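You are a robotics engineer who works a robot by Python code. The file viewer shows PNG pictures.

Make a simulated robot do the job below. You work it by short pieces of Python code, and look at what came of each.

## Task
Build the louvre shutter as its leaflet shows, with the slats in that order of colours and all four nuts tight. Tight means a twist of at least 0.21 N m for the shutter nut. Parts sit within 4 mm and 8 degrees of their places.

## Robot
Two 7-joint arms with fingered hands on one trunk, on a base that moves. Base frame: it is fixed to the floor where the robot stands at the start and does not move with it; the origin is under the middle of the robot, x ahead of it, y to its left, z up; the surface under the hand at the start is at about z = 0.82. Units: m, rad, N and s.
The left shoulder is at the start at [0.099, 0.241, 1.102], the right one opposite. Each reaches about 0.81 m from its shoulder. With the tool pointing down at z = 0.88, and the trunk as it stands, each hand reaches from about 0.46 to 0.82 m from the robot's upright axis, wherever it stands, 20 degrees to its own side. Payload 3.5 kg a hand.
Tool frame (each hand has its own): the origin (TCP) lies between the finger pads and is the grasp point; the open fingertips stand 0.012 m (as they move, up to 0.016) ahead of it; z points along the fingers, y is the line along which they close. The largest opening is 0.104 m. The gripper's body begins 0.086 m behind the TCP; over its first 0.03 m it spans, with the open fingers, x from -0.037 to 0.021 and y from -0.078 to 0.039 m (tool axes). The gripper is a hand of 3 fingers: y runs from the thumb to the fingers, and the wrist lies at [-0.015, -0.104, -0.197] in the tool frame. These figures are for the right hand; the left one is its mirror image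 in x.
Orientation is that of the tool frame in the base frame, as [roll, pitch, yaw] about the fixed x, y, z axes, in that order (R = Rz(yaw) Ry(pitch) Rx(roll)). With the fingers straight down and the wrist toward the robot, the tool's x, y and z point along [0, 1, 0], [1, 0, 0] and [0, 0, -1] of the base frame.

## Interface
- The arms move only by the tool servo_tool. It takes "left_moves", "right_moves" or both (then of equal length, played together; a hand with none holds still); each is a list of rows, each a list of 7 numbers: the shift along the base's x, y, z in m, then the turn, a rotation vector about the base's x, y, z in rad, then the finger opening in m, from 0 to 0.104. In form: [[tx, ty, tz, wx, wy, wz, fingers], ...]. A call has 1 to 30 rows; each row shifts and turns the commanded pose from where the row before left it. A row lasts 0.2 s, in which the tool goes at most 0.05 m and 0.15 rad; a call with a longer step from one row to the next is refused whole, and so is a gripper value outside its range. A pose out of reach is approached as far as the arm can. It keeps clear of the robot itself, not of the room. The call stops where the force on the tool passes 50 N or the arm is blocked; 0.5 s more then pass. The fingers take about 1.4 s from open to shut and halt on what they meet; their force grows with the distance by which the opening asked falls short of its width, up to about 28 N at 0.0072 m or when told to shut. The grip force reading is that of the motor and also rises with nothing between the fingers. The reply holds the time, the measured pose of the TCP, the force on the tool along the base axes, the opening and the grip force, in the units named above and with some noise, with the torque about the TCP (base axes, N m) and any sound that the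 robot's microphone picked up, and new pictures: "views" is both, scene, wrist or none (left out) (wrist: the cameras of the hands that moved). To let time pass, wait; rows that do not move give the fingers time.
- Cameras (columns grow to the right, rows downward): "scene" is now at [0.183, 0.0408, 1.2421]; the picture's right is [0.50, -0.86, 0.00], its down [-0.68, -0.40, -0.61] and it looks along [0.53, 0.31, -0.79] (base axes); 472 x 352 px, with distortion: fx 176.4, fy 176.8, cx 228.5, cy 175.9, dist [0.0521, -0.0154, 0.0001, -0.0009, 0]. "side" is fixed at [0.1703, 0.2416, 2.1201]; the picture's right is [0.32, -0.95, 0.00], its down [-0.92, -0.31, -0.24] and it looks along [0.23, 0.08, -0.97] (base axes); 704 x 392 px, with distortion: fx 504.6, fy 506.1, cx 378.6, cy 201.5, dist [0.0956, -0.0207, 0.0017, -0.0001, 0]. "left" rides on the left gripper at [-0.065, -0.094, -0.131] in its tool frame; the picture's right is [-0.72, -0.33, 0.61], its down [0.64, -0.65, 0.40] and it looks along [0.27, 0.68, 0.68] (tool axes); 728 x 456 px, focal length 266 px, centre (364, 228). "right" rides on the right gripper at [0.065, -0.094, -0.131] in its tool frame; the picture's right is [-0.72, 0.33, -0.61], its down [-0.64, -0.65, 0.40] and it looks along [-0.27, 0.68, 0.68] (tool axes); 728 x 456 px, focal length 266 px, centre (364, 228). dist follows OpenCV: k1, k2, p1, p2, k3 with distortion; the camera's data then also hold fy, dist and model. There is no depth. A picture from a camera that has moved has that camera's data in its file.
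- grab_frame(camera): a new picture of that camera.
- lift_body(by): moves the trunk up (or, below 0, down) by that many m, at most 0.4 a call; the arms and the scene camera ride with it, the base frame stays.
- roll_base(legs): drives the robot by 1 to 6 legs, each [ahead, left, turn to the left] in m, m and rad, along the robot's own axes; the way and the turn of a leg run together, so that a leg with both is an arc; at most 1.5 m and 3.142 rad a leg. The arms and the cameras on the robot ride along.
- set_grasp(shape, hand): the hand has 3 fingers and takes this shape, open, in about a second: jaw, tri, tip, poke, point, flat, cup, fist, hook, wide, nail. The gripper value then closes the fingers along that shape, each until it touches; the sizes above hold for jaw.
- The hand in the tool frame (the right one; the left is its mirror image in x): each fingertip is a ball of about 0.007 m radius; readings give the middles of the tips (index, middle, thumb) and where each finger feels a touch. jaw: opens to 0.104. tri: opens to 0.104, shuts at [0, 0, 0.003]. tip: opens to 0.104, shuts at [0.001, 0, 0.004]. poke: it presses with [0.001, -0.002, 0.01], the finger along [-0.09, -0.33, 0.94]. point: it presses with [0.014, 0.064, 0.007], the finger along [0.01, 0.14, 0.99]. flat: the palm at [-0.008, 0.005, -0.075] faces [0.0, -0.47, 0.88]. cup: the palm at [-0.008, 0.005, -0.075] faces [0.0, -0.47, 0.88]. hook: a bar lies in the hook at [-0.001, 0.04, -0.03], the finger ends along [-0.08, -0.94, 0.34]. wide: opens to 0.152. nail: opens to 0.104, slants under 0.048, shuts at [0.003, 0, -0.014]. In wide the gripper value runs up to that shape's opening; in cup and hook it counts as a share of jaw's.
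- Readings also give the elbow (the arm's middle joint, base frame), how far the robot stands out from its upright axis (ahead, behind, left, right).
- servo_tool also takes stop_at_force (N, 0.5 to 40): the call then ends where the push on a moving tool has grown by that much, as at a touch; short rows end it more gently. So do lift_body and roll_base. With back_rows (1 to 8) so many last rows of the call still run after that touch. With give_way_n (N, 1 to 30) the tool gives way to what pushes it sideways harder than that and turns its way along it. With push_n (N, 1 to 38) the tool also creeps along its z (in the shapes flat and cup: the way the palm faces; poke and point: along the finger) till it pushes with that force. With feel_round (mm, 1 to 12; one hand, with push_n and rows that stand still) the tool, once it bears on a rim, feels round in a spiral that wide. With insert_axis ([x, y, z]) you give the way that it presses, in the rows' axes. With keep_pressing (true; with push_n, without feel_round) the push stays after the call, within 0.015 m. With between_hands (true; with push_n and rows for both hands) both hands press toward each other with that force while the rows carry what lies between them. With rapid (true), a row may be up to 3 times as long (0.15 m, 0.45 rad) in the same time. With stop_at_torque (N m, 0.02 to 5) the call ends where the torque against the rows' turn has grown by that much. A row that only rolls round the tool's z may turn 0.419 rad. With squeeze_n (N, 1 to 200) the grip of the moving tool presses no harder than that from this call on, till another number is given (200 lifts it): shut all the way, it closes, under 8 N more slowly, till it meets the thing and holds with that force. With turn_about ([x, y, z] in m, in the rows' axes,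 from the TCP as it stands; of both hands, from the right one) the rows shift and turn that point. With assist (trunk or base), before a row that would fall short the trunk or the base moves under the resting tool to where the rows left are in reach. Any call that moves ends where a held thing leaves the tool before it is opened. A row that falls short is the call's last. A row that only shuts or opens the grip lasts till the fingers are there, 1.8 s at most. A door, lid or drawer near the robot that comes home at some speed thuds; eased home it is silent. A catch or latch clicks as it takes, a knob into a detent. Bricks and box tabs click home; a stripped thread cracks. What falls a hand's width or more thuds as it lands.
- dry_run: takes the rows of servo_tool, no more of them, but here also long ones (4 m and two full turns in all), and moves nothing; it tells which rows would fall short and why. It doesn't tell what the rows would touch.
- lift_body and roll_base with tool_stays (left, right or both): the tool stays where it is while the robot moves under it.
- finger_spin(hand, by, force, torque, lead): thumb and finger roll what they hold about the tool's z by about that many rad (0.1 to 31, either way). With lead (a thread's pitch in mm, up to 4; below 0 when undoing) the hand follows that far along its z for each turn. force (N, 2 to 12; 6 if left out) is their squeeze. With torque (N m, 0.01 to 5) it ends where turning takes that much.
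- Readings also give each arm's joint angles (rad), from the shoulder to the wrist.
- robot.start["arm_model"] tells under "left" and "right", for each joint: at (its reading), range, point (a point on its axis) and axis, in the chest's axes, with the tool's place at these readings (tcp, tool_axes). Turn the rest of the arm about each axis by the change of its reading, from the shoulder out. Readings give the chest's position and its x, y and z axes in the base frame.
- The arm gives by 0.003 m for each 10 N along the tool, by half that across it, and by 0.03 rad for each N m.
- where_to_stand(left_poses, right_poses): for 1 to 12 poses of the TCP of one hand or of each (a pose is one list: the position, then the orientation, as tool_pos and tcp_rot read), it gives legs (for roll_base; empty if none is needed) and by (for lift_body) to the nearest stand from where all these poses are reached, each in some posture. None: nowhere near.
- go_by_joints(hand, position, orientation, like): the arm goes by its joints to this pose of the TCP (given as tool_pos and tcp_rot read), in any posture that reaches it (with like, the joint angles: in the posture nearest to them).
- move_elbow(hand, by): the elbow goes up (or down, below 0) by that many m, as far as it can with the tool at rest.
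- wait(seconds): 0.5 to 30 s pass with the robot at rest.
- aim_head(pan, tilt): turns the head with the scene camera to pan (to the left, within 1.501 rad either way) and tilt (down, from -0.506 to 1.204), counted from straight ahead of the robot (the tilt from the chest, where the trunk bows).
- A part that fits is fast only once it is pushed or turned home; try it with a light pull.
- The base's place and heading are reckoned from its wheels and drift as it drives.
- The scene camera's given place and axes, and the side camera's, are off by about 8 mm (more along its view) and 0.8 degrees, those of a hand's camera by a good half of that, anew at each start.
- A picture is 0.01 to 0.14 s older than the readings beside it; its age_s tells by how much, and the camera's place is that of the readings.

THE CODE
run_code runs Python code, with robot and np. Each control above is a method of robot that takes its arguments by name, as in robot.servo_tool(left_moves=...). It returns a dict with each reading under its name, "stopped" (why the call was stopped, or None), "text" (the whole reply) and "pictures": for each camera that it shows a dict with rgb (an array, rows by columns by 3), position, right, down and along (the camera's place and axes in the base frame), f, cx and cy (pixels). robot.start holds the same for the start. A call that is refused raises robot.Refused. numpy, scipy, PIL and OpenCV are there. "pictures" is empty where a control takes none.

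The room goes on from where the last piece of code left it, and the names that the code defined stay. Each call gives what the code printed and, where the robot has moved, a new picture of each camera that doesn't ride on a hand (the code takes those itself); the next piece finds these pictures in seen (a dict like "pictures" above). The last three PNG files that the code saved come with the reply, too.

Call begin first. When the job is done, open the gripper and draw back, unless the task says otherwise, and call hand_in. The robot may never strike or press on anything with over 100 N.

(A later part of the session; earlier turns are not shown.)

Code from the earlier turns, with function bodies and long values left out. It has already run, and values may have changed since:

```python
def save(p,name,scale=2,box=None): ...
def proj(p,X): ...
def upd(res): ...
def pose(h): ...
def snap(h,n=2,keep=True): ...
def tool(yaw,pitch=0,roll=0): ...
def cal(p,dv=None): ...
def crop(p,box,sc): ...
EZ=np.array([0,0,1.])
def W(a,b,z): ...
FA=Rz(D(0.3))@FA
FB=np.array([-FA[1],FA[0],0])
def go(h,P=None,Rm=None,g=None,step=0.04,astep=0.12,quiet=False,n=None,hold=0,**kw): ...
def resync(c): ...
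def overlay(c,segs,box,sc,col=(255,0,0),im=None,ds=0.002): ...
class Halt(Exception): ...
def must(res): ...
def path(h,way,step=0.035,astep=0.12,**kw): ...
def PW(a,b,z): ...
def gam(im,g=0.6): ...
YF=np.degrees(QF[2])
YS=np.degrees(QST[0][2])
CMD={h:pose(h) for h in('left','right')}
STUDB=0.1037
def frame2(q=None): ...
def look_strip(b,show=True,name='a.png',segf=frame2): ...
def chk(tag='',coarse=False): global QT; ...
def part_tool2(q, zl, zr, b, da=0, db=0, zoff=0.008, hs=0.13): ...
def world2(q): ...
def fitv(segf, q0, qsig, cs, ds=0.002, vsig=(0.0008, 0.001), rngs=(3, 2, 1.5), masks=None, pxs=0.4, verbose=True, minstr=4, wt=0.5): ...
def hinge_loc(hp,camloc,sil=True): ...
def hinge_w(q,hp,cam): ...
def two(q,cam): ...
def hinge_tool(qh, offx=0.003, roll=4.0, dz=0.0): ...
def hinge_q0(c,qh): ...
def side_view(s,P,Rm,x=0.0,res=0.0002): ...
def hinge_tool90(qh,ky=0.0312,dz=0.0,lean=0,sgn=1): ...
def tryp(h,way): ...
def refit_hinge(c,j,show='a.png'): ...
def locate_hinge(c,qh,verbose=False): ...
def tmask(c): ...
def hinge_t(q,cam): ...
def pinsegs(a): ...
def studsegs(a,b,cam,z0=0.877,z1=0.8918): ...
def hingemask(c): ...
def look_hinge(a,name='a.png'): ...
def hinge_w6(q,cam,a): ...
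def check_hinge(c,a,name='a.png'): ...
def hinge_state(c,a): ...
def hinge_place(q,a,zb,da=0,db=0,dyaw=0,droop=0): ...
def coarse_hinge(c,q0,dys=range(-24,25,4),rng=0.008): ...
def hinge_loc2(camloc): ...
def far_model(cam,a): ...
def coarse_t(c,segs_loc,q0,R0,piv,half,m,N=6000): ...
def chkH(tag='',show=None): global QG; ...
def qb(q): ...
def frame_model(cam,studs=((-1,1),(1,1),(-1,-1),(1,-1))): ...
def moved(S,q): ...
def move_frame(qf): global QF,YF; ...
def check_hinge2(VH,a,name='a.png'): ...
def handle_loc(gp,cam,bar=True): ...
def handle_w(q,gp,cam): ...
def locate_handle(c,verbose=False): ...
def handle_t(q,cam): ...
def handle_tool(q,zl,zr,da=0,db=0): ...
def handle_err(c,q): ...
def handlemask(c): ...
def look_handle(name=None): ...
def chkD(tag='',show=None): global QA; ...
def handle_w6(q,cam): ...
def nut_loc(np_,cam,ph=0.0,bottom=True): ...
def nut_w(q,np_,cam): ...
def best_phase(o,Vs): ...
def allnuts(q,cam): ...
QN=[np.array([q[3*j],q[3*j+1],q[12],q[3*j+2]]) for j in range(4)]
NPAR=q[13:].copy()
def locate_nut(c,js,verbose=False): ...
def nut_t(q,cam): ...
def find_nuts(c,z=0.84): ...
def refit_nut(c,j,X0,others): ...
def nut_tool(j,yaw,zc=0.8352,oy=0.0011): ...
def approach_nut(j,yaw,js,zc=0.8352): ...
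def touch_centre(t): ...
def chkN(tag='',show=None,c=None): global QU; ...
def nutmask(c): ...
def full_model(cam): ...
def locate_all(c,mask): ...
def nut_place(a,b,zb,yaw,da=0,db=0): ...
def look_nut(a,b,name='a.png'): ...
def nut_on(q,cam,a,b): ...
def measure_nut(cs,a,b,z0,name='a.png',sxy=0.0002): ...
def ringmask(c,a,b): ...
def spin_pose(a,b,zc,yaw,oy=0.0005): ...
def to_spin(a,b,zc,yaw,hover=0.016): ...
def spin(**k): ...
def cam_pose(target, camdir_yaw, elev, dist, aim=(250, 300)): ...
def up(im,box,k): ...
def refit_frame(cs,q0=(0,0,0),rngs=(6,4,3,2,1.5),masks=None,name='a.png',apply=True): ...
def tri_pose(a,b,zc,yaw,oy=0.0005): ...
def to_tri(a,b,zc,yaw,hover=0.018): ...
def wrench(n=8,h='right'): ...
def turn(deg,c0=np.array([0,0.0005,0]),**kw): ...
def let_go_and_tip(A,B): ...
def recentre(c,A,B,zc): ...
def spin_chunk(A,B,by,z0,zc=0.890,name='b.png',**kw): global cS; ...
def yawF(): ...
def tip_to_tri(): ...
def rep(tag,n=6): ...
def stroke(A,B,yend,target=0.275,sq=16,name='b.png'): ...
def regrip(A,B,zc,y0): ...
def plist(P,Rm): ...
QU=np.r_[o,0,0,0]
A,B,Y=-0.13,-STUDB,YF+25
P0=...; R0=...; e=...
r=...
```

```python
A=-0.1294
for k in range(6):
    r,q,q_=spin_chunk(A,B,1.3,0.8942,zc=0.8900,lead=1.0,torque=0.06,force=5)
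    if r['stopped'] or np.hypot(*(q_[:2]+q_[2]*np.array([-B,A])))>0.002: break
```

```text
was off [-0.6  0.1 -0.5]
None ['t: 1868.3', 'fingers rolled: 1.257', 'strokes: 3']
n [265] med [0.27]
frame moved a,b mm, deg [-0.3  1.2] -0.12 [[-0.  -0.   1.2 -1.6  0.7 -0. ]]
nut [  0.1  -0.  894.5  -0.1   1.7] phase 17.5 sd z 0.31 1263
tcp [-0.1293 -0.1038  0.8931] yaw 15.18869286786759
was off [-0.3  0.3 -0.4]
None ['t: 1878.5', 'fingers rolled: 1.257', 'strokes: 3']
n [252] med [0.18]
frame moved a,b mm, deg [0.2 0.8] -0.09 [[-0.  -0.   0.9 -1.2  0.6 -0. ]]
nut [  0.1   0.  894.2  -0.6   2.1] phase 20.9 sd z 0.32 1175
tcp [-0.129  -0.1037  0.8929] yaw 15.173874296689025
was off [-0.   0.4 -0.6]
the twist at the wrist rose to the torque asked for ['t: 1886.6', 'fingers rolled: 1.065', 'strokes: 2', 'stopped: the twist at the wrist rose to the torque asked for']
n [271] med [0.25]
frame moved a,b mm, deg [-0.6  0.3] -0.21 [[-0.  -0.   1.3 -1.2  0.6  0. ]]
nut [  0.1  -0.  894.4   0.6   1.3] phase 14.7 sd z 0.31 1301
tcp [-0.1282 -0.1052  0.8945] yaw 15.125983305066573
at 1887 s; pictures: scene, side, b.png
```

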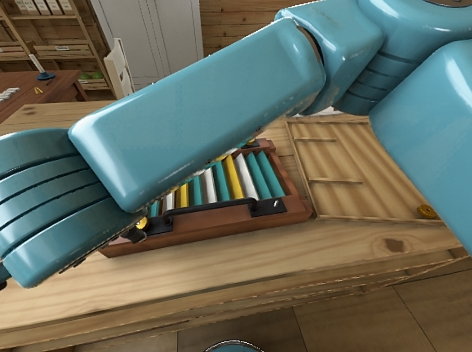

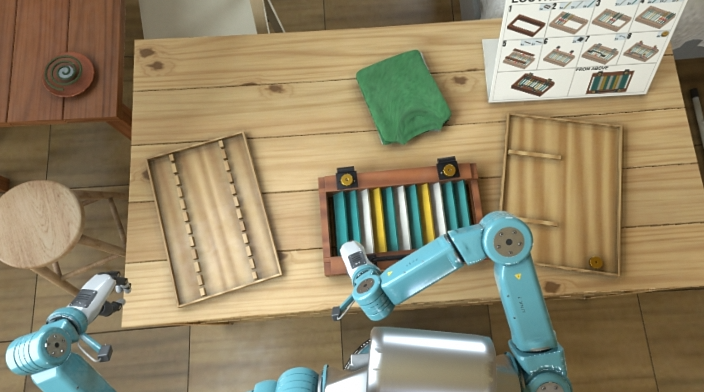

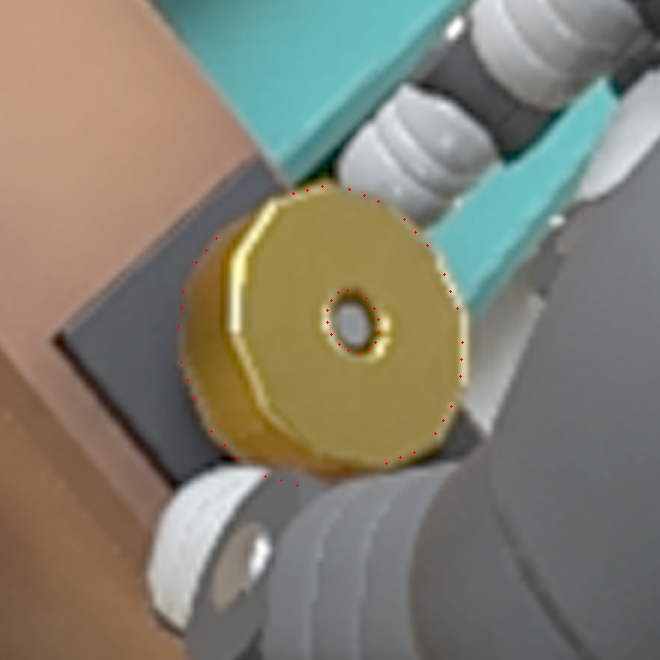

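```python
tip_to_tri()
c=cal(snap('right',n=3,keep=False)); q,cs=measure_nut([c],A,B,0.8942,name='a.png'); resync(cs[0])
y0=(np.degrees(q[5])+20-YF)%30
while y0+30<44: y0+=30
print('start',y0)
c=to_tri(A,B,0.8888,YF+y0)
regrip(A,B,0.8888,y0)
done,Mz,q_=stroke(A,B,-12,sq=16); print(done,Mz,q_)
```

```text
nut [  0.   -0.  894.6  -1.    1.7] phase 20.2 sd z 0.35 1534
start 15.838618830774127
grip centre off (a,b,z mm) [-0.3 -0.2 -0.1] [0.13, -0.09, 0.21] None
regrip off [-0.  -0.2  0.2]
grip yaw 15.7 F [-0.8  1.   0.2] Mz 0.010 +-0.006 w 0.0212 gf 14.9 
nut [  0.1  -0.  894.3   0.7   0.3] phase 14.8 sd z 0.37 641
turn yaw 10.9 F [-0.1  2.6 -0. ] Mz 0.088 +-0.016 w 0.0202 gf 15.9 
turn yaw 6.2 F [-0.9  3.2  0.1] Mz 0.150 +-0.013 w 0.0203 gf 16.0 
turn yaw 1.1 F [-0.2  2.7  0. ] Mz 0.110 +-0.014 w 0.0202 gf 15.9 
turn yaw -3.9 F [0.  3.5 0. ] Mz 0.170 +-0.018 w 0.0202 gf 16.1 
turn yaw -8.9 F [ 1.2  4.  -0. ] Mz 0.170 +-0.013 w 0.0204 gf 16.0 
turn yaw -11.8 F [0.7 3.4 0. ] Mz 0.198 +-0.006 w 0.0211 gf 16.2 
nut [  0.   -0.  894.4   1.6  -1. ] phase 4.2 sd z 0.39 688
eased yaw -6.1 F [0.1 2.1 0.6] Mz 0.035 +-0.015 w 0.0204 gf 16.1 
n [456] med [0.42]
frame moved a,b mm, deg [-0.2  0.2] -0.22 [[-0.  -0.   0.1 -0.8  0.1  0. ]]
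False 0.1975 [-0.0002  0.0002 -0.0038]
at 1929 s; pictures: scene, side, a.png, b.png
```

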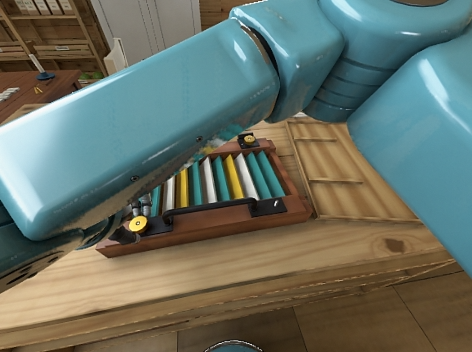

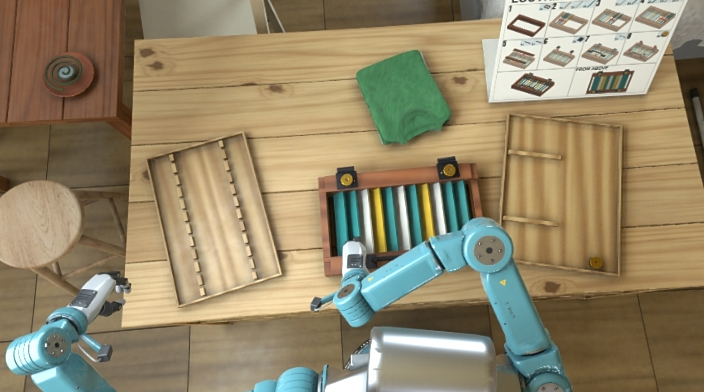

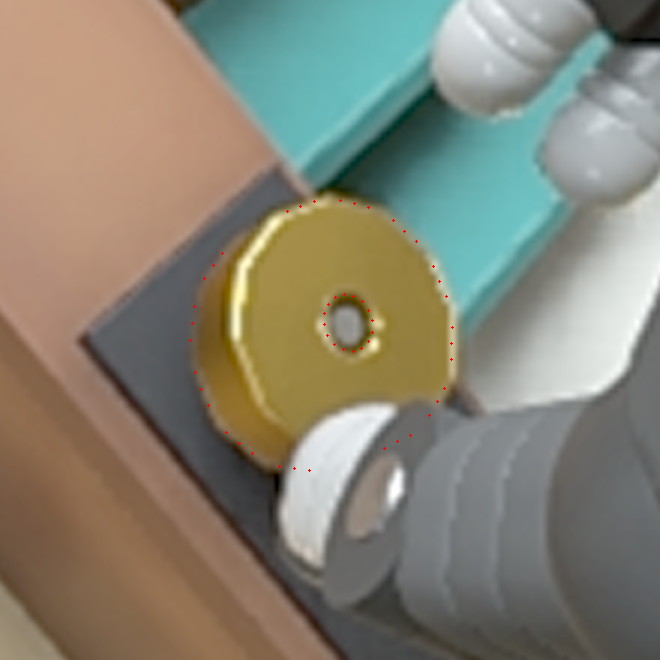

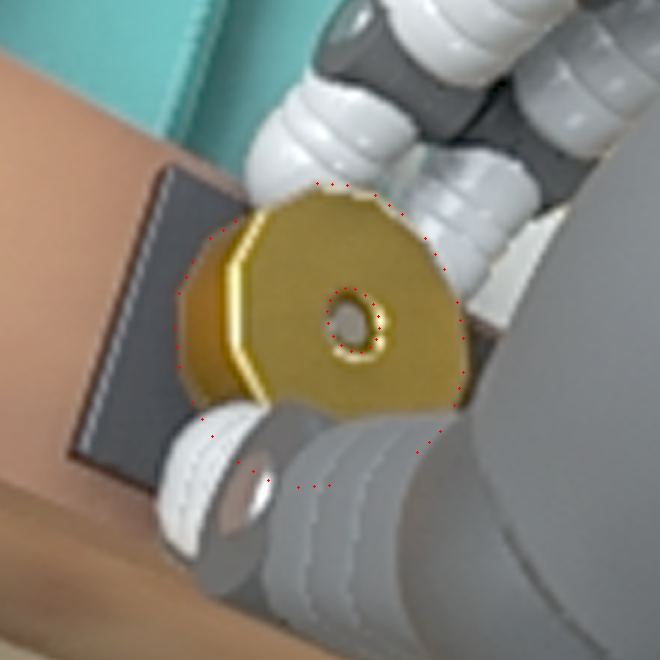

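```python
OX=0.0014
def tri_pose(a,b,zc,yaw,oy=0.0005):
    Rm=tool(yaw); return W(a,b,zc)-Rm@np.array([OX,oy,0.0038]),Rm
def rep(tag,n=6,h='right'):
    M=[];F=[];T=[]
    for i in range(n):
        r=upd(robot.wait(seconds=0.5)); M.append(r[h+'_moment']); F.append(r[h+'_mean force']); T.append(r[h+'_fingertips'])
    sM=np.std(M,0,ddof=1)/np.sqrt(n); M=np.mean(M,0); F=np.mean(F,0); T=np.mean(T,0)
    P,Rm=pose(h); yaw=(np.degrees(np.arctan2(Rm[1,1],Rm[0,1]))-YF+180)%360-180
    print(tag,'yaw %.1f'%yaw,'Ftool',(Rm.T@F).round(1),'Mz %.3f'%M[2],'+-%.3f'%sM[2],'gf',r[h+'_finger_force'],'tips x',(T[:,0]*1000).round(1),'y',(T[:,1]*1000).round(1),r.get('sound',''))
    return F,M,r
c=cal(snap('right',n=3,keep=False)); q,cs=measure_nut([c],A,B,0.8942,name=None); resync(cs[0])
ph=np.degrees(q[5]); ph=(4.2+((ph-4.2+15)%30-15)*0.5)
y0=(ph+20-YF)%30
while y0+30<46: y0+=30
print('start',y0)
regrip(A,B,0.8903,y0)
done,Mz,q_=stroke(A,B,-12,sq=20); print(done,Mz,q_)
```

```text
nut [ -0.1   0.1 894.3   0.5  -0.1] phase 25.6 sd z 0.34 994
start 25.562932500168802
regrip off [-0.6  0.4 -0.3]
grip yaw 25.3 Ftool [-0.7 -0.4 -0.1] Mz -0.013 +-0.012 gf 14.4 tips x [ 7.9 -9.   0.8] y [ 19.6  16.3 -17.6] 
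nut [ -0.    0.  893.7   0.9   1.2] phase 25.6 sd z 0.35 860
turn yaw 20.5 Ftool [-0.2 -0.1  0. ] Mz 0.022 +-0.007 gf 20.2 tips x [ 8.1 -8.8 -1.2] y [ 18.1  16.2 -17.8] 
turn yaw 15.9 Ftool [-0.7 -0.3  0. ] Mz 0.130 +-0.004 gf 20.4 tips x [ 8.2 -9.1 -1.7] y [ 18.2  16.2 -18.3] 
turn yaw 10.9 Ftool [-1.6 -0.1  0. ] Mz 0.170 +-0.013 gf 19.9 tips x [ 8.5 -8.9 -0.8] y [ 18.   14.9 -18.2] 
turn yaw 5.8 Ftool [-3.  -1.2 -0.7] Mz 0.207 +-0.015 gf 20.0 tips x [ 8.8 -8.9  1. ] y [ 17.9  14.9 -18.2] 
turn yaw 3.0 Ftool [-4.1 -0.8 -0.9] Mz 0.197 +-0.007 gf 20.1 tips x [ 9.4 -8.9  1. ] y [ 18.   14.9 -18.2] 
turn yaw 0.0 Ftool [-3.8 -0.9 -0.8] Mz 0.217 +-0.009 gf 19.6 tips x [ 9.  -8.9  1. ] y [ 18.1  14.9 -18.2] 
turn yaw -2.9 Ftool [-5.9 -0.7 -0.8] Mz 0.226 +-0.006 gf 20.0 tips x [ 9.  -8.9  1. ] y [ 18.1  14.9 -18.2] 
turn yaw -5.8 Ftool [-5.8 -2.7 -0.9] Mz 0.260 +-0.007 gf 19.8 tips x [ 8.6 -7.7  1. ] y [ 18.3  14.8 -18.2] 
turn yaw -9.0 Ftool [-4.3 -0.4 -0.5] Mz 0.231 +-0.011 gf 19.6 tips x [ 8.6 -7.7  1. ] y [ 18.3  14.8 -18.2] 
turn yaw -11.2 Ftool [-3.9 -1.8 -0.5] Mz 0.240 +-0.009 gf 20.3 tips x [ 8.6 -7.7  1. ] y [ 18.3  14.8 -18.2] 
nut [  0.1  -0.1 894.   -2.8  -0.2] phase 3.6 sd z 0.35 915
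eased yaw -5.0 Ftool [-6.6 -2.2 -1.2] Mz 0.110 +-0.020 gf 19.9 tips x [ 8.6 -7.7  2.6] y [ 18.3  14.8 -17.8] 
n [441] med [0.41]
frame moved a,b mm, deg [-0.2 -0.1] -0.18 [[ 0.  -0.   0.4 -0.2  0.2  0. ]]
False 0.24 [-0.0002 -0.0001 -0.0032]
at 1984 s; pictures: scene, side, b.png
```

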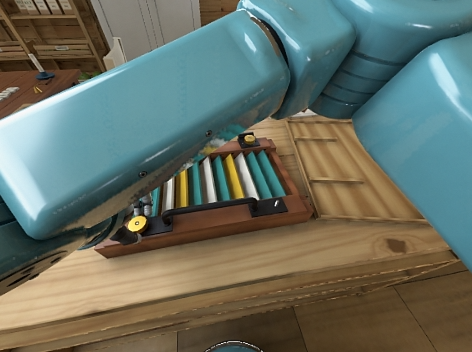

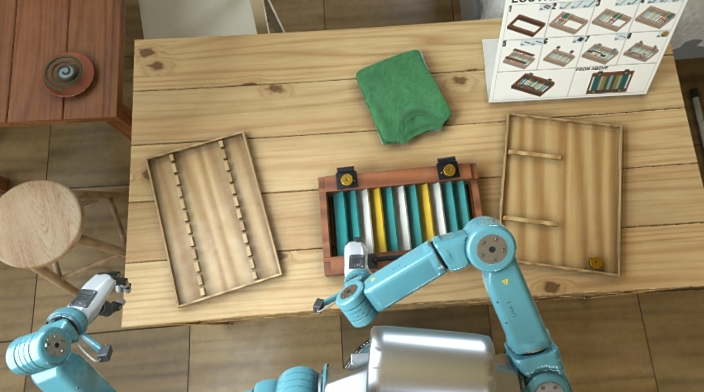

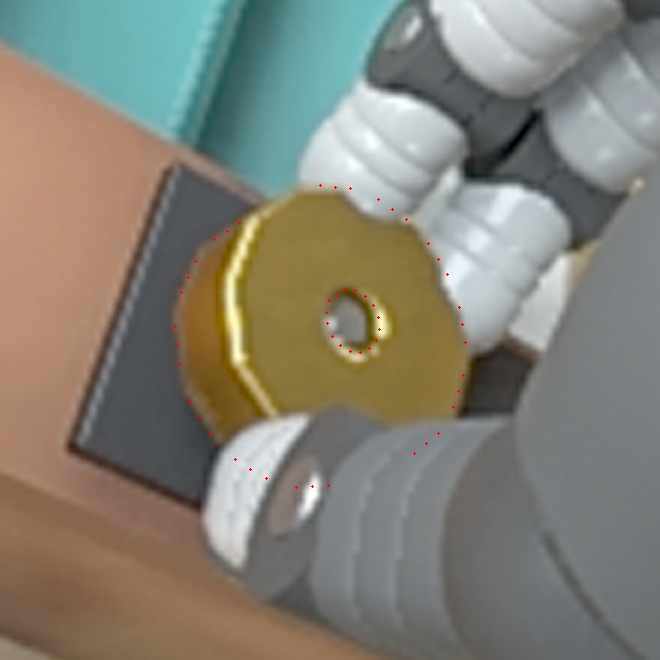

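```python
def phase_at(A,B,n=3):
    ps=[]
    for k in range(n):
        c=cal(snap('right',n=2,keep=False)); q,cs=measure_nut([c],A,B,0.8942,name='a.png'); ps.append(q[5]*12)
    resync(cs[0]); return np.degrees(np.angle(np.mean(np.exp(1j*np.array(ps))))/12)%30
OX=0.001
regrip(A,B,0.8903,20)
ph=phase_at(A,B)
y0=(ph+20-YF)%30
while y0+30<46: y0+=30
print('phase',ph,'start',y0)
regrip(A,B,0.8903,y0)
done,Mz,q_=stroke(A,B,-12,sq=21); print(done,Mz,q_)
```

```text
regrip off [ 0.2 -0.2 -0.9]
nut [  0.4  -0.1 895.   -3.4   0.1] phase 3.7 sd z 0.34 896
nut [  0.4  -0.1 895.   -3.7   0.2] phase 4.1 sd z 0.34 944
nut [  0.3  -0.1 894.8  -1.5  -0.3] phase 17.9 sd z 0.34 1002
phase 4.854540634182652 start 30.532659154955297
regrip off [-0.7  0.   0.4]
grip yaw 30.3 Ftool [-1.  -0.1  0.2] Mz 0.057 +-0.012 gf 20.6 tips x [ 8.4 -9.1 -0.2] y [ 18.3  15.8 -17.5] 
nut [ -0.    0.  893.7   0.1   1.2] phase 8.2 sd z 0.36 870
turn yaw 25.7 Ftool [-0.3  0.  -0. ] Mz 0.228 +-0.013 gf 20.9 tips x [ 9.2 -8.  -1. ] y [ 17.6  16.6 -17.6] 
turn yaw 22.9 Ftool [-3.3 -1.  -0.2] Mz 0.275 +-0.003 gf 21.0 tips x [ 9.2 -7.8  0.6] y [ 17.6  16.4 -17.8] 
turn yaw 19.8 Ftool [-2.4 -1.6 -0.5] Mz 0.250 +-0.007 gf 21.3 tips x [ 9.2 -9.4  0.7] y [ 17.6  15.6 -18. ] 
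turn yaw 16.9 Ftool [-2.9 -1.  -0.6] Mz 0.246 +-0.008 gf 21.2 tips x [ 9.2 -9.4  0.1] y [ 17.6  15.6 -18.3] 
turn yaw 13.6 Ftool [-1.2 -0.2 -0.1] Mz 0.282 +-0.006 gf 20.9 tips x [ 9.1 -9.4  0.2] y [ 17.6  15.6 -18.3] 
again yaw 13.5 Ftool [-2.6 -1.1 -0.1] Mz 0.271 +-0.007 gf 21.5 tips x [ 8.8 -9.4  0.9] y [ 17.9  15.6 -18. ] 
nut [  0.1  -0.  894.8   0.4  -0.3] phase 30.0 sd z 0.35 888
eased yaw 21.2 Ftool [-3.8 -1.4  0. ] Mz 0.045 +-0.015 gf 21.3 tips x [ 9.1 -9.4  2.2] y [ 17.8  14.4 -17.8] 
n [218] med [0.16]
frame moved a,b mm, deg [0.1 0.2] -0.12 [[-0.  -0.  -0.2  0.2  0.8  0. ]]
True 0.2825 [ 0.0001  0.0002 -0.0022]
at 2032 s; pictures: scene, side, a.png, b.png
```

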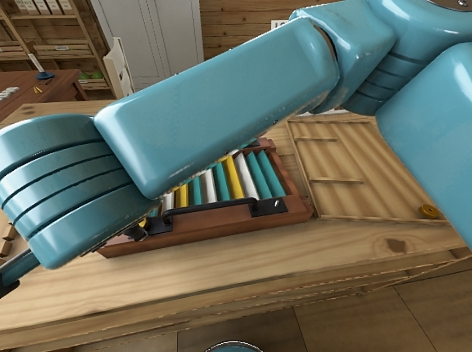

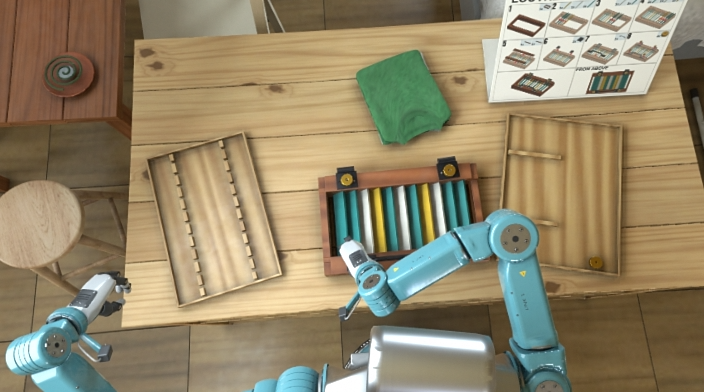

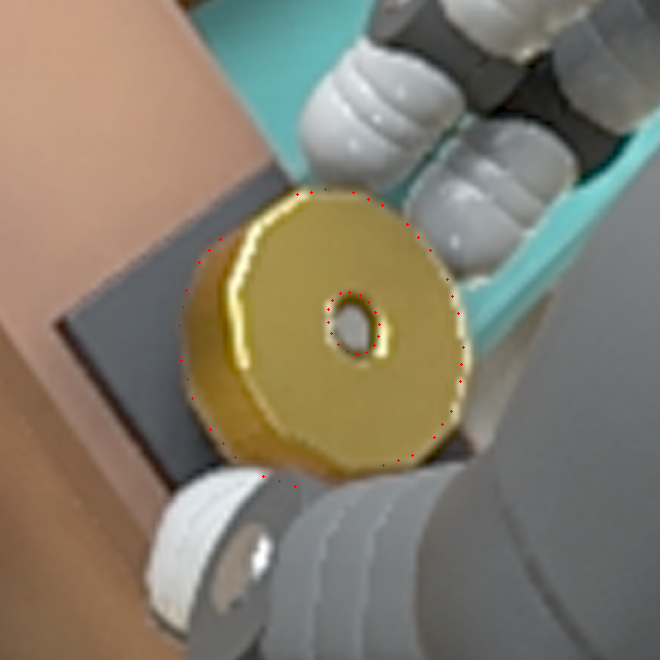

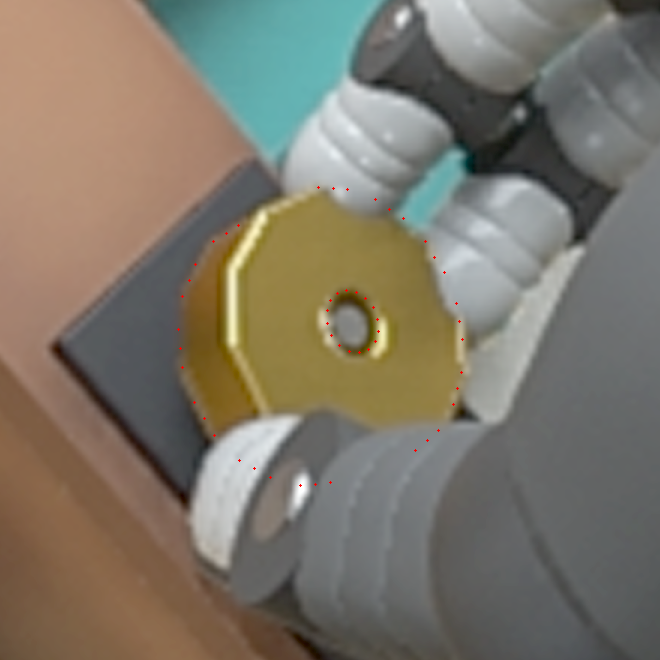

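```python
P0,R0=CMD['right']; must(go('right',P0+0.04*EZ,R0,step=0.005,stop_at_force=3,quiet=True))
c=cal(snap('right',n=3,keep=False)); q_,c2=refit_frame([c],rngs=(4,3,2,1.5),masks=[ringmask(c,A,B)],name=None,apply=True)
way=[(W(-0.13,-0.09,0.97),tool(YF+25)),(W(-0.08,0.06,0.97),tool(YF+40)),(W(0.18,0.06,0.97),tool(YF+65)),(PW(0.124,-0.13,0.95),tool(YS+85))]
path('right',way,step=0.025)
r=go('right',PW(0.124,-0.161,0.89),tool(YS+90),g=0.034,step=0.015); print(r['right_elbow'])
cT=cal(snap('right',n=3,keep=False))
refit_nut(cT,3,QN[3][:3],[])
save(overlay(cT,nut_w(QN[3],NPAR,cT['position']),(0,0,728,456),2,ds=0.002),'a.png',1)
for y in(155,145,135,125,55,45,30,0,-30):
    print('NR',y,tryp('right',[(W(0.27,-0.06,0.93),tool(YF+(y if y>0 else y/2))),tri_pose(0.13,-STUDB,0.93,YF+y),tri_pose(0.13,-STUDB,0.889,YF+y)]))
```

```text
n [331] med [0.24]
frame moved a,b mm, deg [-0.9 -0.1] 0.01 [[ 0.  -0.   0.6  0.   1.1 -0. ]]
right t 2045.1 pos [ 0.4992 -0.2204  0.8899] err mm [ 1.8 -0.2 -0.1] mrad [-3. -4. -5.] F [0.0, -0.7, -0.1] w 0.033 gf 0.0 | stop: None 
[0.2638, -0.3909, 1.0487]
[ 124.558  -160.7526  840.0827] 24.329346296758327
NR 155 (True, '')
NR 145 (True, '')
NR 135 (True, '')
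NR 125 (True, '')
NR 55 (True, '')
NR 45 (True, '')
NR 30 (False, 'right hand would fall short: row 17, 19, 22, 25 (row 17: joint 4 at its end (1 is at the shoulder); short by 0.009 m and 0.0 rad;')
NR 0 (False, 'right hand would fall short: row 13, 14, 15, 17, 20, 23, 26 (row 13: joint 4 at its end (1 is at the shoulder); short by 0.017 m a')
NR -30 (True, '')
at 2046 s; pictures: scene, side, a.png
```

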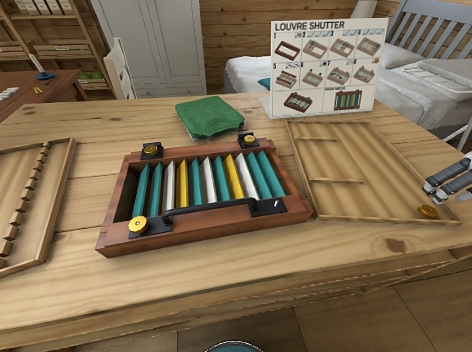

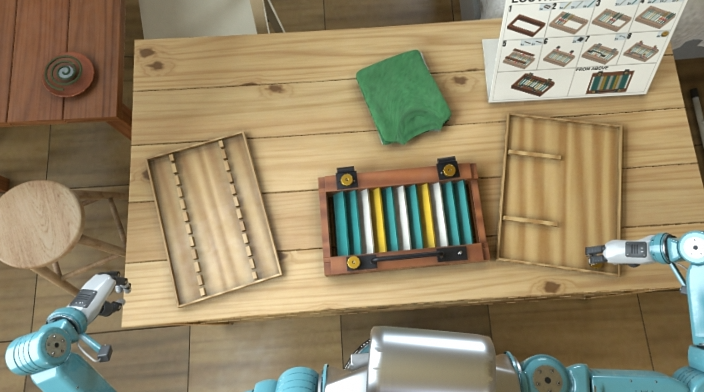

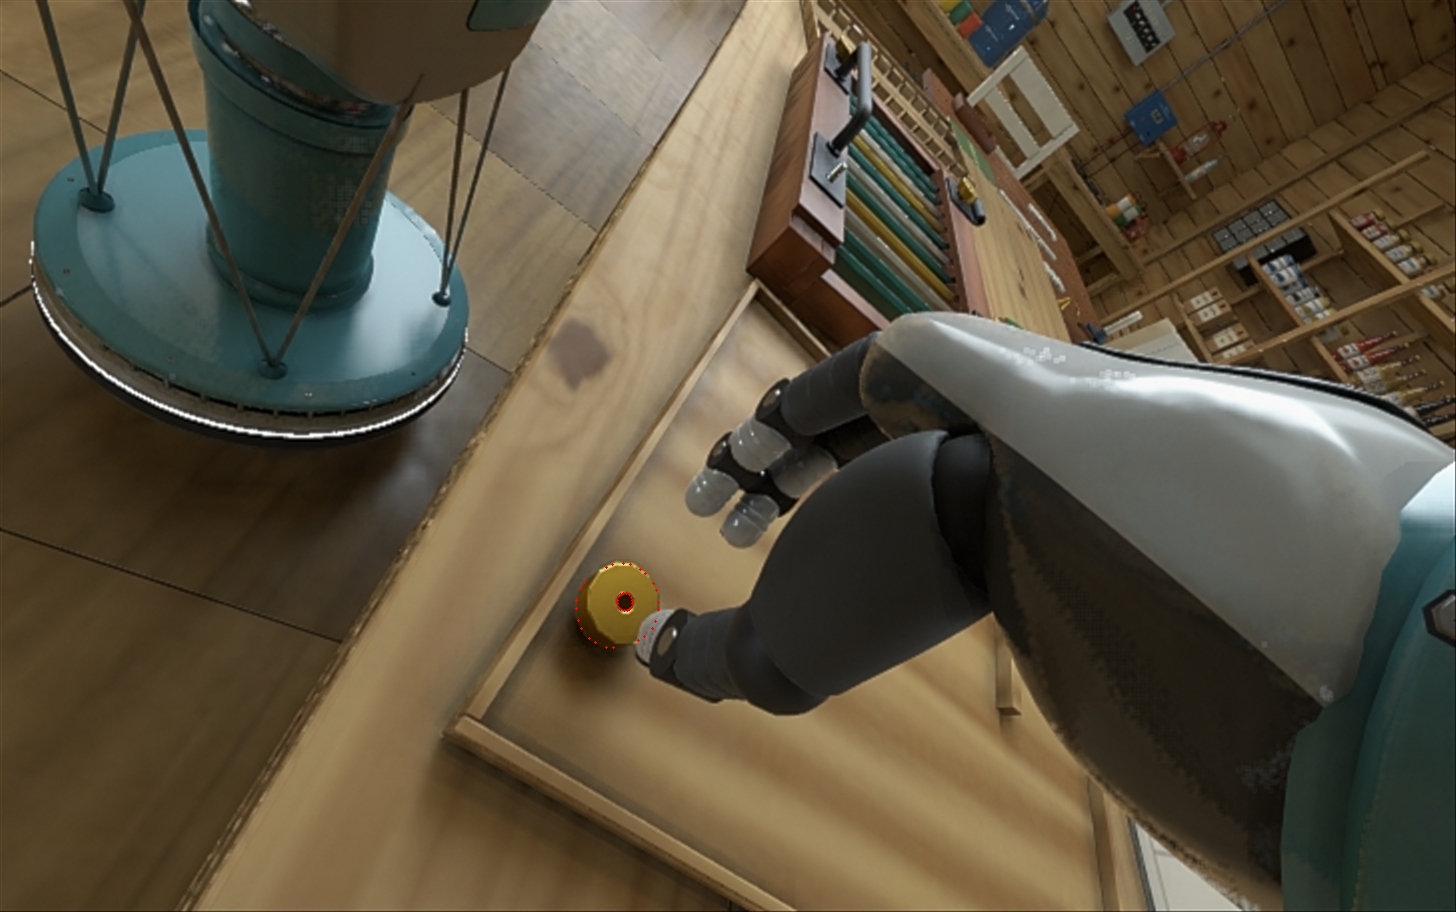

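```python
c,o=approach_nut(3,YS+87,[3])
```

```text
right t 2051.9 pos [ 0.4985 -0.2214  0.8381] err mm [ 0.6  0.4 -0.6] mrad [-4. -3. -7.] F [-0.7, -0.6, 0.4] w 0.033 gf 0.1 | stop: None 
n [31] med [0.31]
[ 0.  -0.3  0.1  0.   0.   0. ] (array([ 0. , -0.6, -0.5]), array([-3.5, -2.1, -7.3])) nut in tool [-0.1  1.7 -1.9] [0.42, 0.3, -0.21] None
at 2052 s; pictures: scene, side, b.png
```

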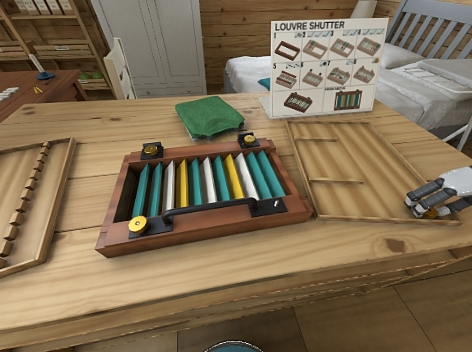

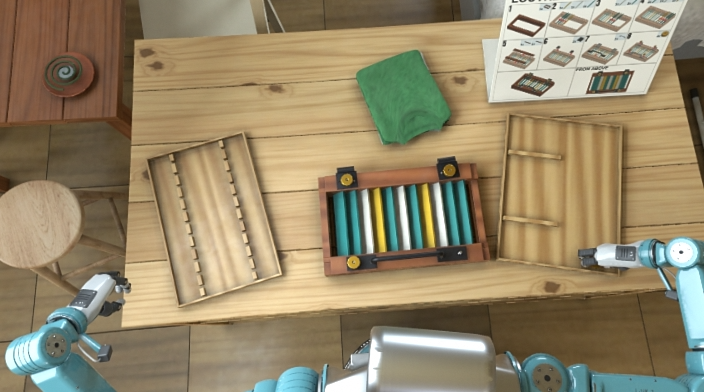

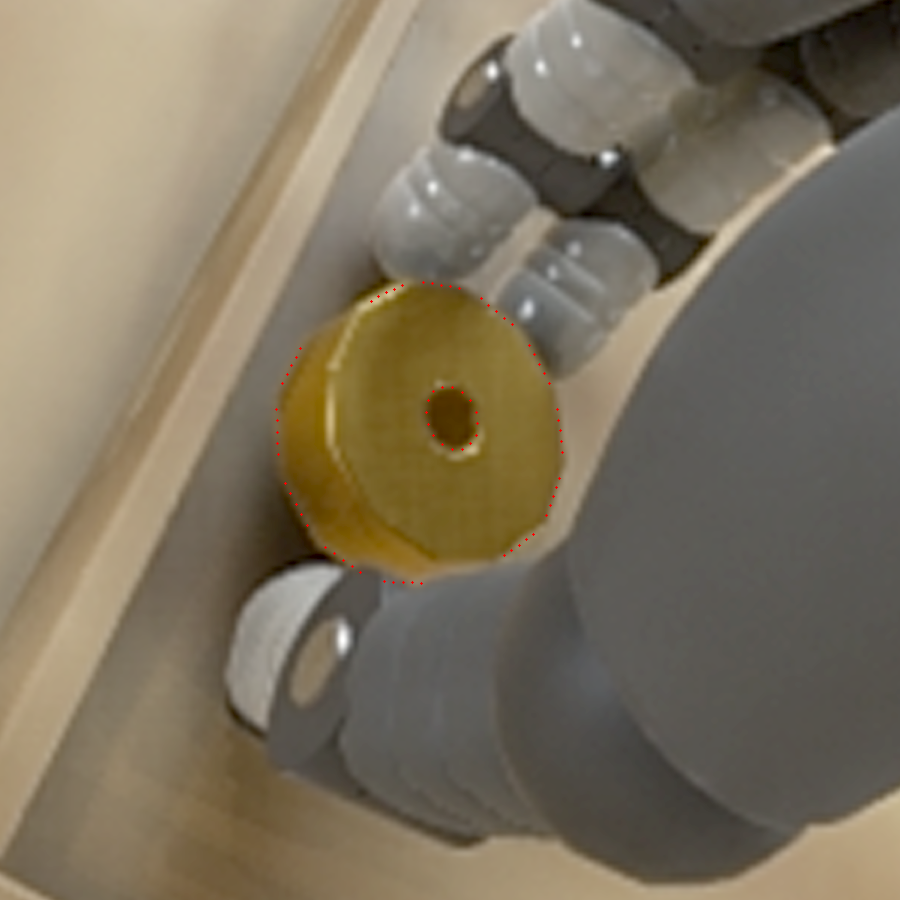

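```python
QU=np.r_[o,0,0,0]; TC=[]
go('right',g=0,hold=6,squeeze_n=5); chkN('grip')
P0,R0=CMD['right']; must(go('right',P0+0.008*EZ,R0,step=0.002,quiet=True)); chkN('up8')
must(go('right',P0+0.025*EZ,R0,step=0.004,quiet=True)); chkN('up25',show='b.png')
P0,R0=CMD['right']
A,B=0.13,-STUDB
for y in(145,155,165,175):
    way=[(PW(0.09,-0.12,0.88),tool(YF+85)),(W(0.29,-0.08,0.895),tool(YF+120)),(W(0.24,-0.10,0.922),tool(YF+y)),nut_place(A,B,0.908,YF+y),nut_place(A,B,0.882,YF+y)]
    print(y,tryp('right',way))
```

```text
right t 2054.7 pos [ 0.4985 -0.2213  0.8381] err mm [ 0.6  1.1 -0.1] mrad [-1. -0.  1.] F [-0.07, 0.1, 0.26] w 0.023 gf 4.9 | stop: None 
grip 2055.2 [  0.9   1.   -3.6  -7.1   1.8 357.9] 618 0.0234 5.0 [-0.04, -0.19, 0.19] [[0.0075, 0.0138, 0.0038], [-0.0055, 0.0134, 0.0034], [0.0009, -0.0131, 0.0029]]
up8 2057.0 [  0.7   1.2  -3.3  -6.5  -9.  376.7] 668 0.0234 4.9 [0.46, 0.08, -1.03] [[0.0073, 0.0147, 0.0038], [-0.0059, 0.0139, 0.003], [0.0008, -0.0125, 0.003]]
up25 2058.8 [  1.2   1.1  -2.9  -4.7 -10.1  38.4] 892 0.0222 5.0 [0.24, -0.28, -0.68] [[0.0075, 0.0131, 0.0044], [-0.0051, 0.0139, 0.0041], [0.0023, -0.0133, 0.0035]]
145 (True, '')
155 (True, '')
165 (True, '')
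175 (True, '')
at 2059 s; pictures: scene, side, b.png
```

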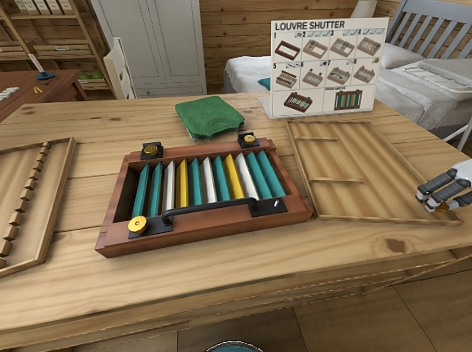

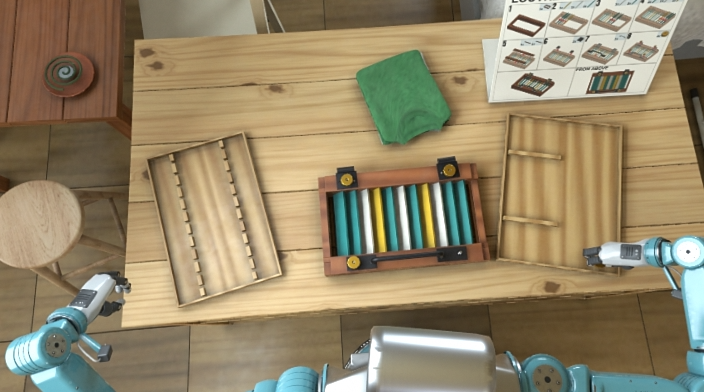

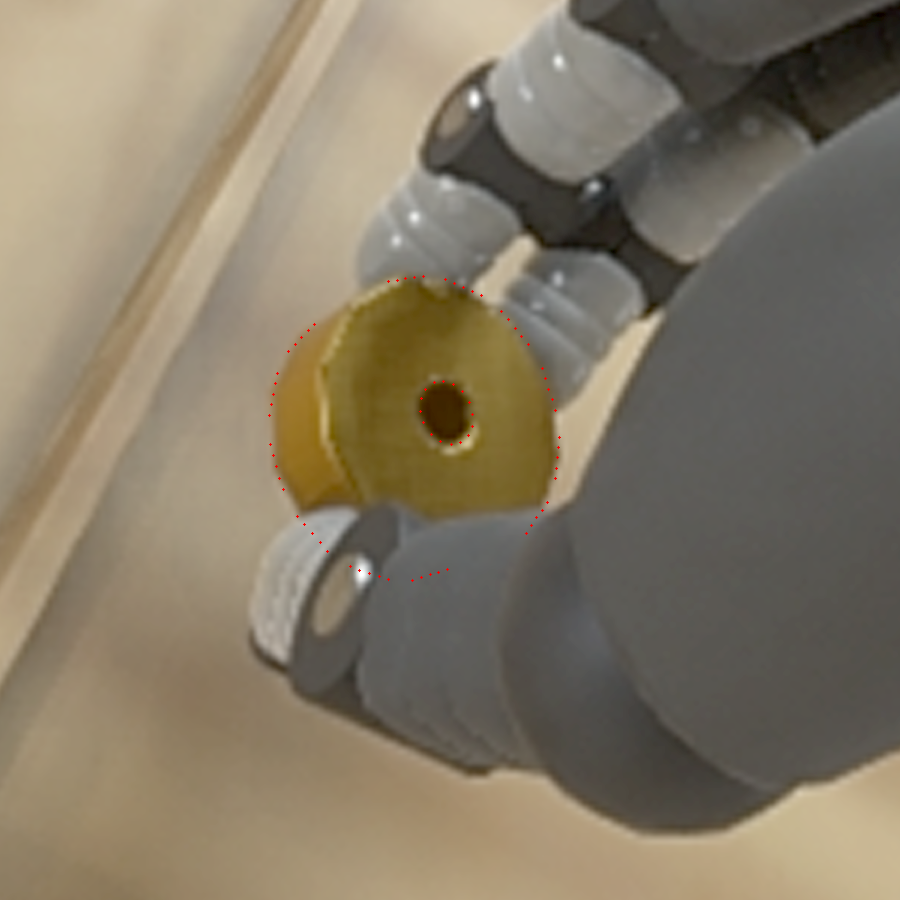

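```python
Y=YF+155
way=[(PW(0.09,-0.12,0.88),tool(YF+85)),(W(0.29,-0.08,0.895),tool(YF+120)),(W(0.24,-0.10,0.922),tool(Y)),nut_place(A,B,0.909,Y)]
for k,(P,Rm) in enumerate(way):
    r=must(go('right',P,Rm,step=0.008,astep=0.035,quiet=True)); chkN('w%d'%k); print(r['right_elbow'])
    if r['right_elbow'][2]<0.97: raise Halt('elbow low')
c,e=look_nut(A,B)
```

```text
w0 2061.3 [  0.9   1.4  -2.8  -5.5 -12.1 362.3] 921 0.0228 5.1 [-0.24, -0.41, -0.78] [[0.0075, 0.0144, 0.0041], [-0.0055, 0.0149, 0.0031], [0.0011, -0.0121, 0.003]]
[0.3208, -0.3662, 1.0386]
w1 2066.2 [  0.9   1.5  -2.8 -15.2  -0.8 359.7] 978 0.0228 5.0 [-0.38, 0.1, -0.6] [[0.0083, 0.015, 0.0037], [-0.0064, 0.0138, 0.0028], [0.0017, -0.0127, 0.0038]]
[0.4128, -0.292, 1.0334]
w2 2070.6 [  0.5   1.6  -2.2 -12.4   5.3 365.5] 980 0.0228 4.6 [0.16, -0.28, -0.12] [[0.0081, 0.0138, 0.0032], [-0.0067, 0.0138, 0.0025], [0.0009, -0.0133, 0.0026]]
[0.4548, -0.2245, 1.0437]
w3 2074.3 [  0.6   1.4  -2.5 -14.2  10.3 361.7] 965 0.0228 4.9 [-0.1, -0.05, -0.7] [[0.0077, 0.0138, 0.0035], [-0.0059, 0.0136, 0.0038], [0.0005, -0.0131, 0.0037]]
[0.4763, -0.1405, 1.0469]
 2074.8 [  0.6   1.3  -2.6 -14.5  11.2 363. ] 966 0.0228 5.0 [-0.11, 0.09, -0.3] [[0.0079, 0.014, 0.0037], [-0.0063, 0.0146, 0.0026], [0.0006, -0.0126, 0.0038]]
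dv [0.  2.2 0.1 0.2 0.2 0.7] resync (array([-1.2,  2.1,  1.8]), array([-8. ,  5.6,  0.6])) nut bottom [-3.  -0.4 17.6]
at 2075 s; pictures: scene, side, a.png
```

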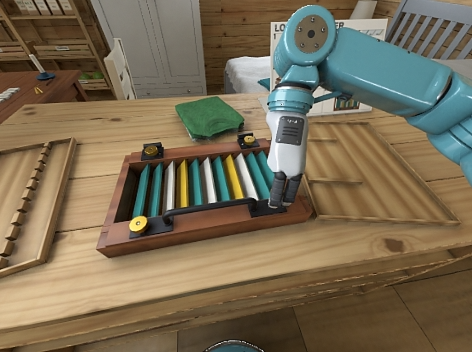

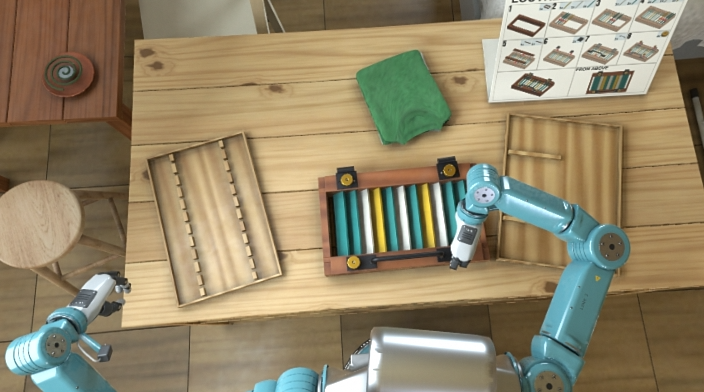

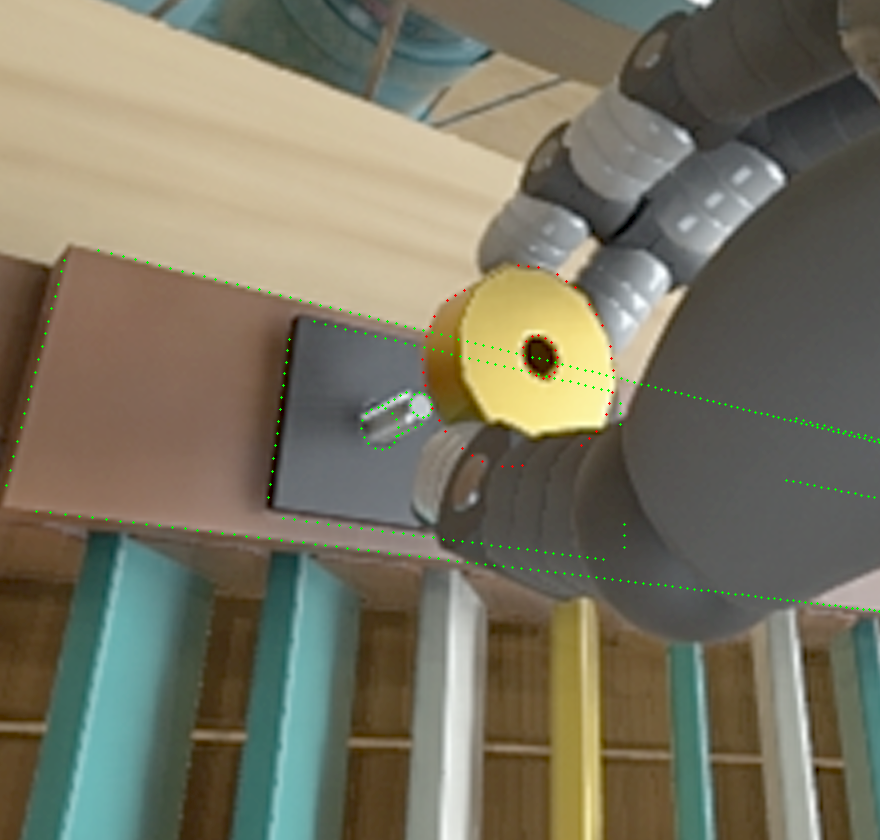

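```python
q,sd,cs,dv=fitv(lambda q,cam:studsegs(0.13+q[0],-STUDB+q[1],cam,z0=0.881),[0,0],[.001,.001],[c],ds=0.0006,vsig=(1e-6,1e-6),rngs=(2.5,1.5),masks=[np.zeros_like(tmask(c)) if tmask(c).mean()<0.5 and False else tmask(c)])
print(q*1000,sd*1000)
uv=proj(c,W(A,B,0.887))[0]; box=(uv[0]-25,uv[1]-25,uv[0]+25,uv[1]+25)
save(overlay(c,studsegs(0.13+q[0],-STUDB+q[1],c['position'],z0=0.881),box,14,im=gam(crop(c,box,14),0.7),ds=0.0007),'a.png',1)
```

```text
n [38] med [0.36]
[0.1565 0.1607] [0.2111 0.1683]
at 2075 s; pictures: a.png
```

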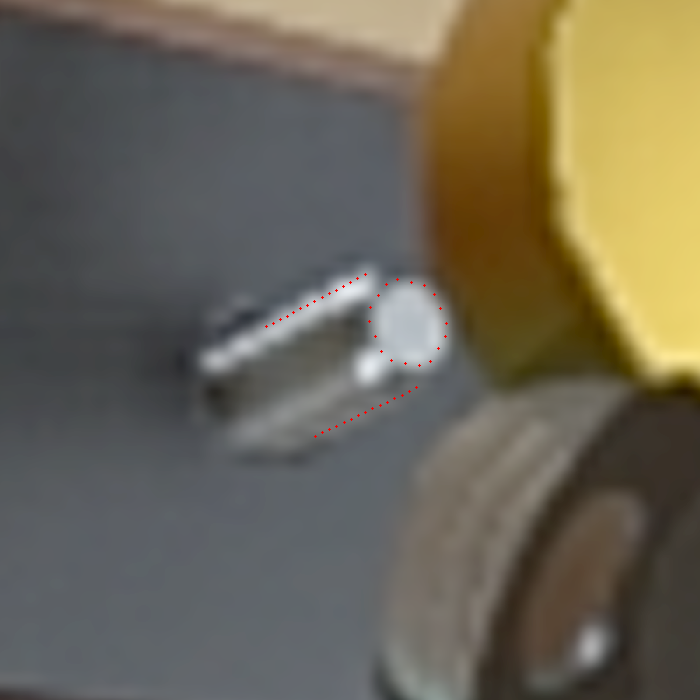

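```python
QU[3:5]*=0.5
must(go('right',*nut_place(A,B,0.903,Y),step=0.003,stop_at_force=2,quiet=True)); c,e=look_nut(A,B,None)
for k in range(3):
    P0,R0=CMD['right']
    r=go('right',P0+0.7*(-e[0]*FA-e[1]*FB)/1000-(e[2]-[6,4,3][k])/1000*EZ,R0,step=0.001,stop_at_force=2,quiet=True); c,e=look_nut(A,B,None)
    if np.hypot(e[0],e[1])<0.6 and e[2]<5: break
P0,R0=CMD['right']
r=go('right',P0+0.7*(-e[0]*FA-e[1]*FB)/1000-(e[2]/1000+0.005)*EZ,R0,step=0.0007,stop_at_force=2); c,e=look_nut(A,B)
if not r['stopped']:
    P0,R0=CMD['right']; r=go('right',P0-0.007*EZ,R0,step=0.0006,stop_at_force=2.2); c,e=look_nut(A,B)
```

```text
2076.3 [  0.6   1.3  -2.6 -13.2  10.3 343.7] 936 0.0228 5.2 [-0.01, 0.36, -0.36] [[0.0074, 0.0137, 0.0046], [-0.0058, 0.0139, 0.0023], [0.0009, -0.0125, 0.0026]]
dv [ 0.2  2.2  0.5 -0.3  0.2 -0.4] resync (array([ 0.7, -0.2,  0.7]), array([3.2, 3. , 0.9])) nut bottom [ 0.4  0.5 10.7]
 2078.1 [  0.6   1.4  -2.6 -14.1  14.5 318.1] 953 0.0228 5.0 [-0.07, 0.1, -0.79] [[0.0079, 0.014, 0.0043], [-0.0069, 0.0133, 0.0026], [0.0015, -0.0132, 0.0029]]
dv [-0.6  1.7  0.1 -0.4  0.2 -0.1] resync (array([-0.5, -0.3, -0.4]), array([-0.3,  0.5, -0.1])) nut bottom [ 0.2 -0.5  5.6]
 2079.2 [  0.6   1.4  -2.6 -11.   16.1 324.4] 952 0.0228 5.8 [0.13, 0.48, -0.89] [[0.0084, 0.0143, 0.0039], [-0.0064, 0.0148, 0.003], [0.0011, -0.0132, 0.003]]
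dv [ 0.4  1.6  1.1 -0.1  0.1 -0.5] resync (array([-0.5,  0.8,  0.4]), array([ 0. , -0.1,  0.2])) nut bottom [-0.8 -0.3  4.4]
 2080.5 [  0.7   1.3  -2.8 -11.8  19.5 329.2] 911 0.0228 4.6 [0.05, -0.36, -0.38] [[0.0079, 0.0136, 0.004], [-0.0056, 0.0145, 0.0023], [0.0017, -0.0137, 0.0032]]
dv [-0.   2.2  0.2 -0.4  0.1 -0.1] resync (array([ 0.4, -0.5, -0.3]), array([ 0.1,  0. , -0.2])) nut bottom [0.4 0.1 2.8]
right t 2083.2 pos [0.4029 0.1071 0.8979] err mm [ 0.9 -0.8 -0.3] mrad [-1. -0.  1.] F [0.1, 1.1, -0.8] w 0.0224 gf 5.1 | stop: None 
 2083.7 [  1.2   1.3  -2.2  -2.5  18.5 450.3] 770 0.0224 5.1 [0.16, 0.29, -1.16] [[0.0081, 0.0141, 0.0038], [-0.0067, 0.0136, 0.0029], [0.0007, -0.0131, 0.003]]
dv [-0.4  2.1  0.3 -1.   0.1 -0.5] resync (array([ 0. ,  0.1, -0.2]), array([-0.5, -1.4,  0.4])) nut bottom [ 0.6 -0.1 -5.7]
right t 2085.5 pos [0.4034 0.1066 0.8951] err mm [ 1.3 -1.4  4. ] mrad [-0.  3.  0.] F [-0.5, 1.3, 0.7] w 0.0223 gf 4.7 | stop: stopped in row 6 (right hand): the force on the tool changed by as much as was asked; the commanded pose now lies on the row's line, as far along as the tool got 
 2086.0 [  0.9   1.   -2.5  -5.8  24.4 334.7] 715 0.0223 5.9 [0.51, 0.21, 0.79] [[0.0073, 0.0137, 0.0042], [-0.0053, 0.013, 0.0025], [0.0015, -0.0132, 0.0038]]
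dv [1.  1.7 0.7 0.3 0.2 0.3] resync (array([-0.3,  0.1,  1.4]), array([ 0.8, -1. , -0.4])) nut bottom [ 2.1  0.7 -7. ]
at 2086 s; pictures: scene, side, a.png
```

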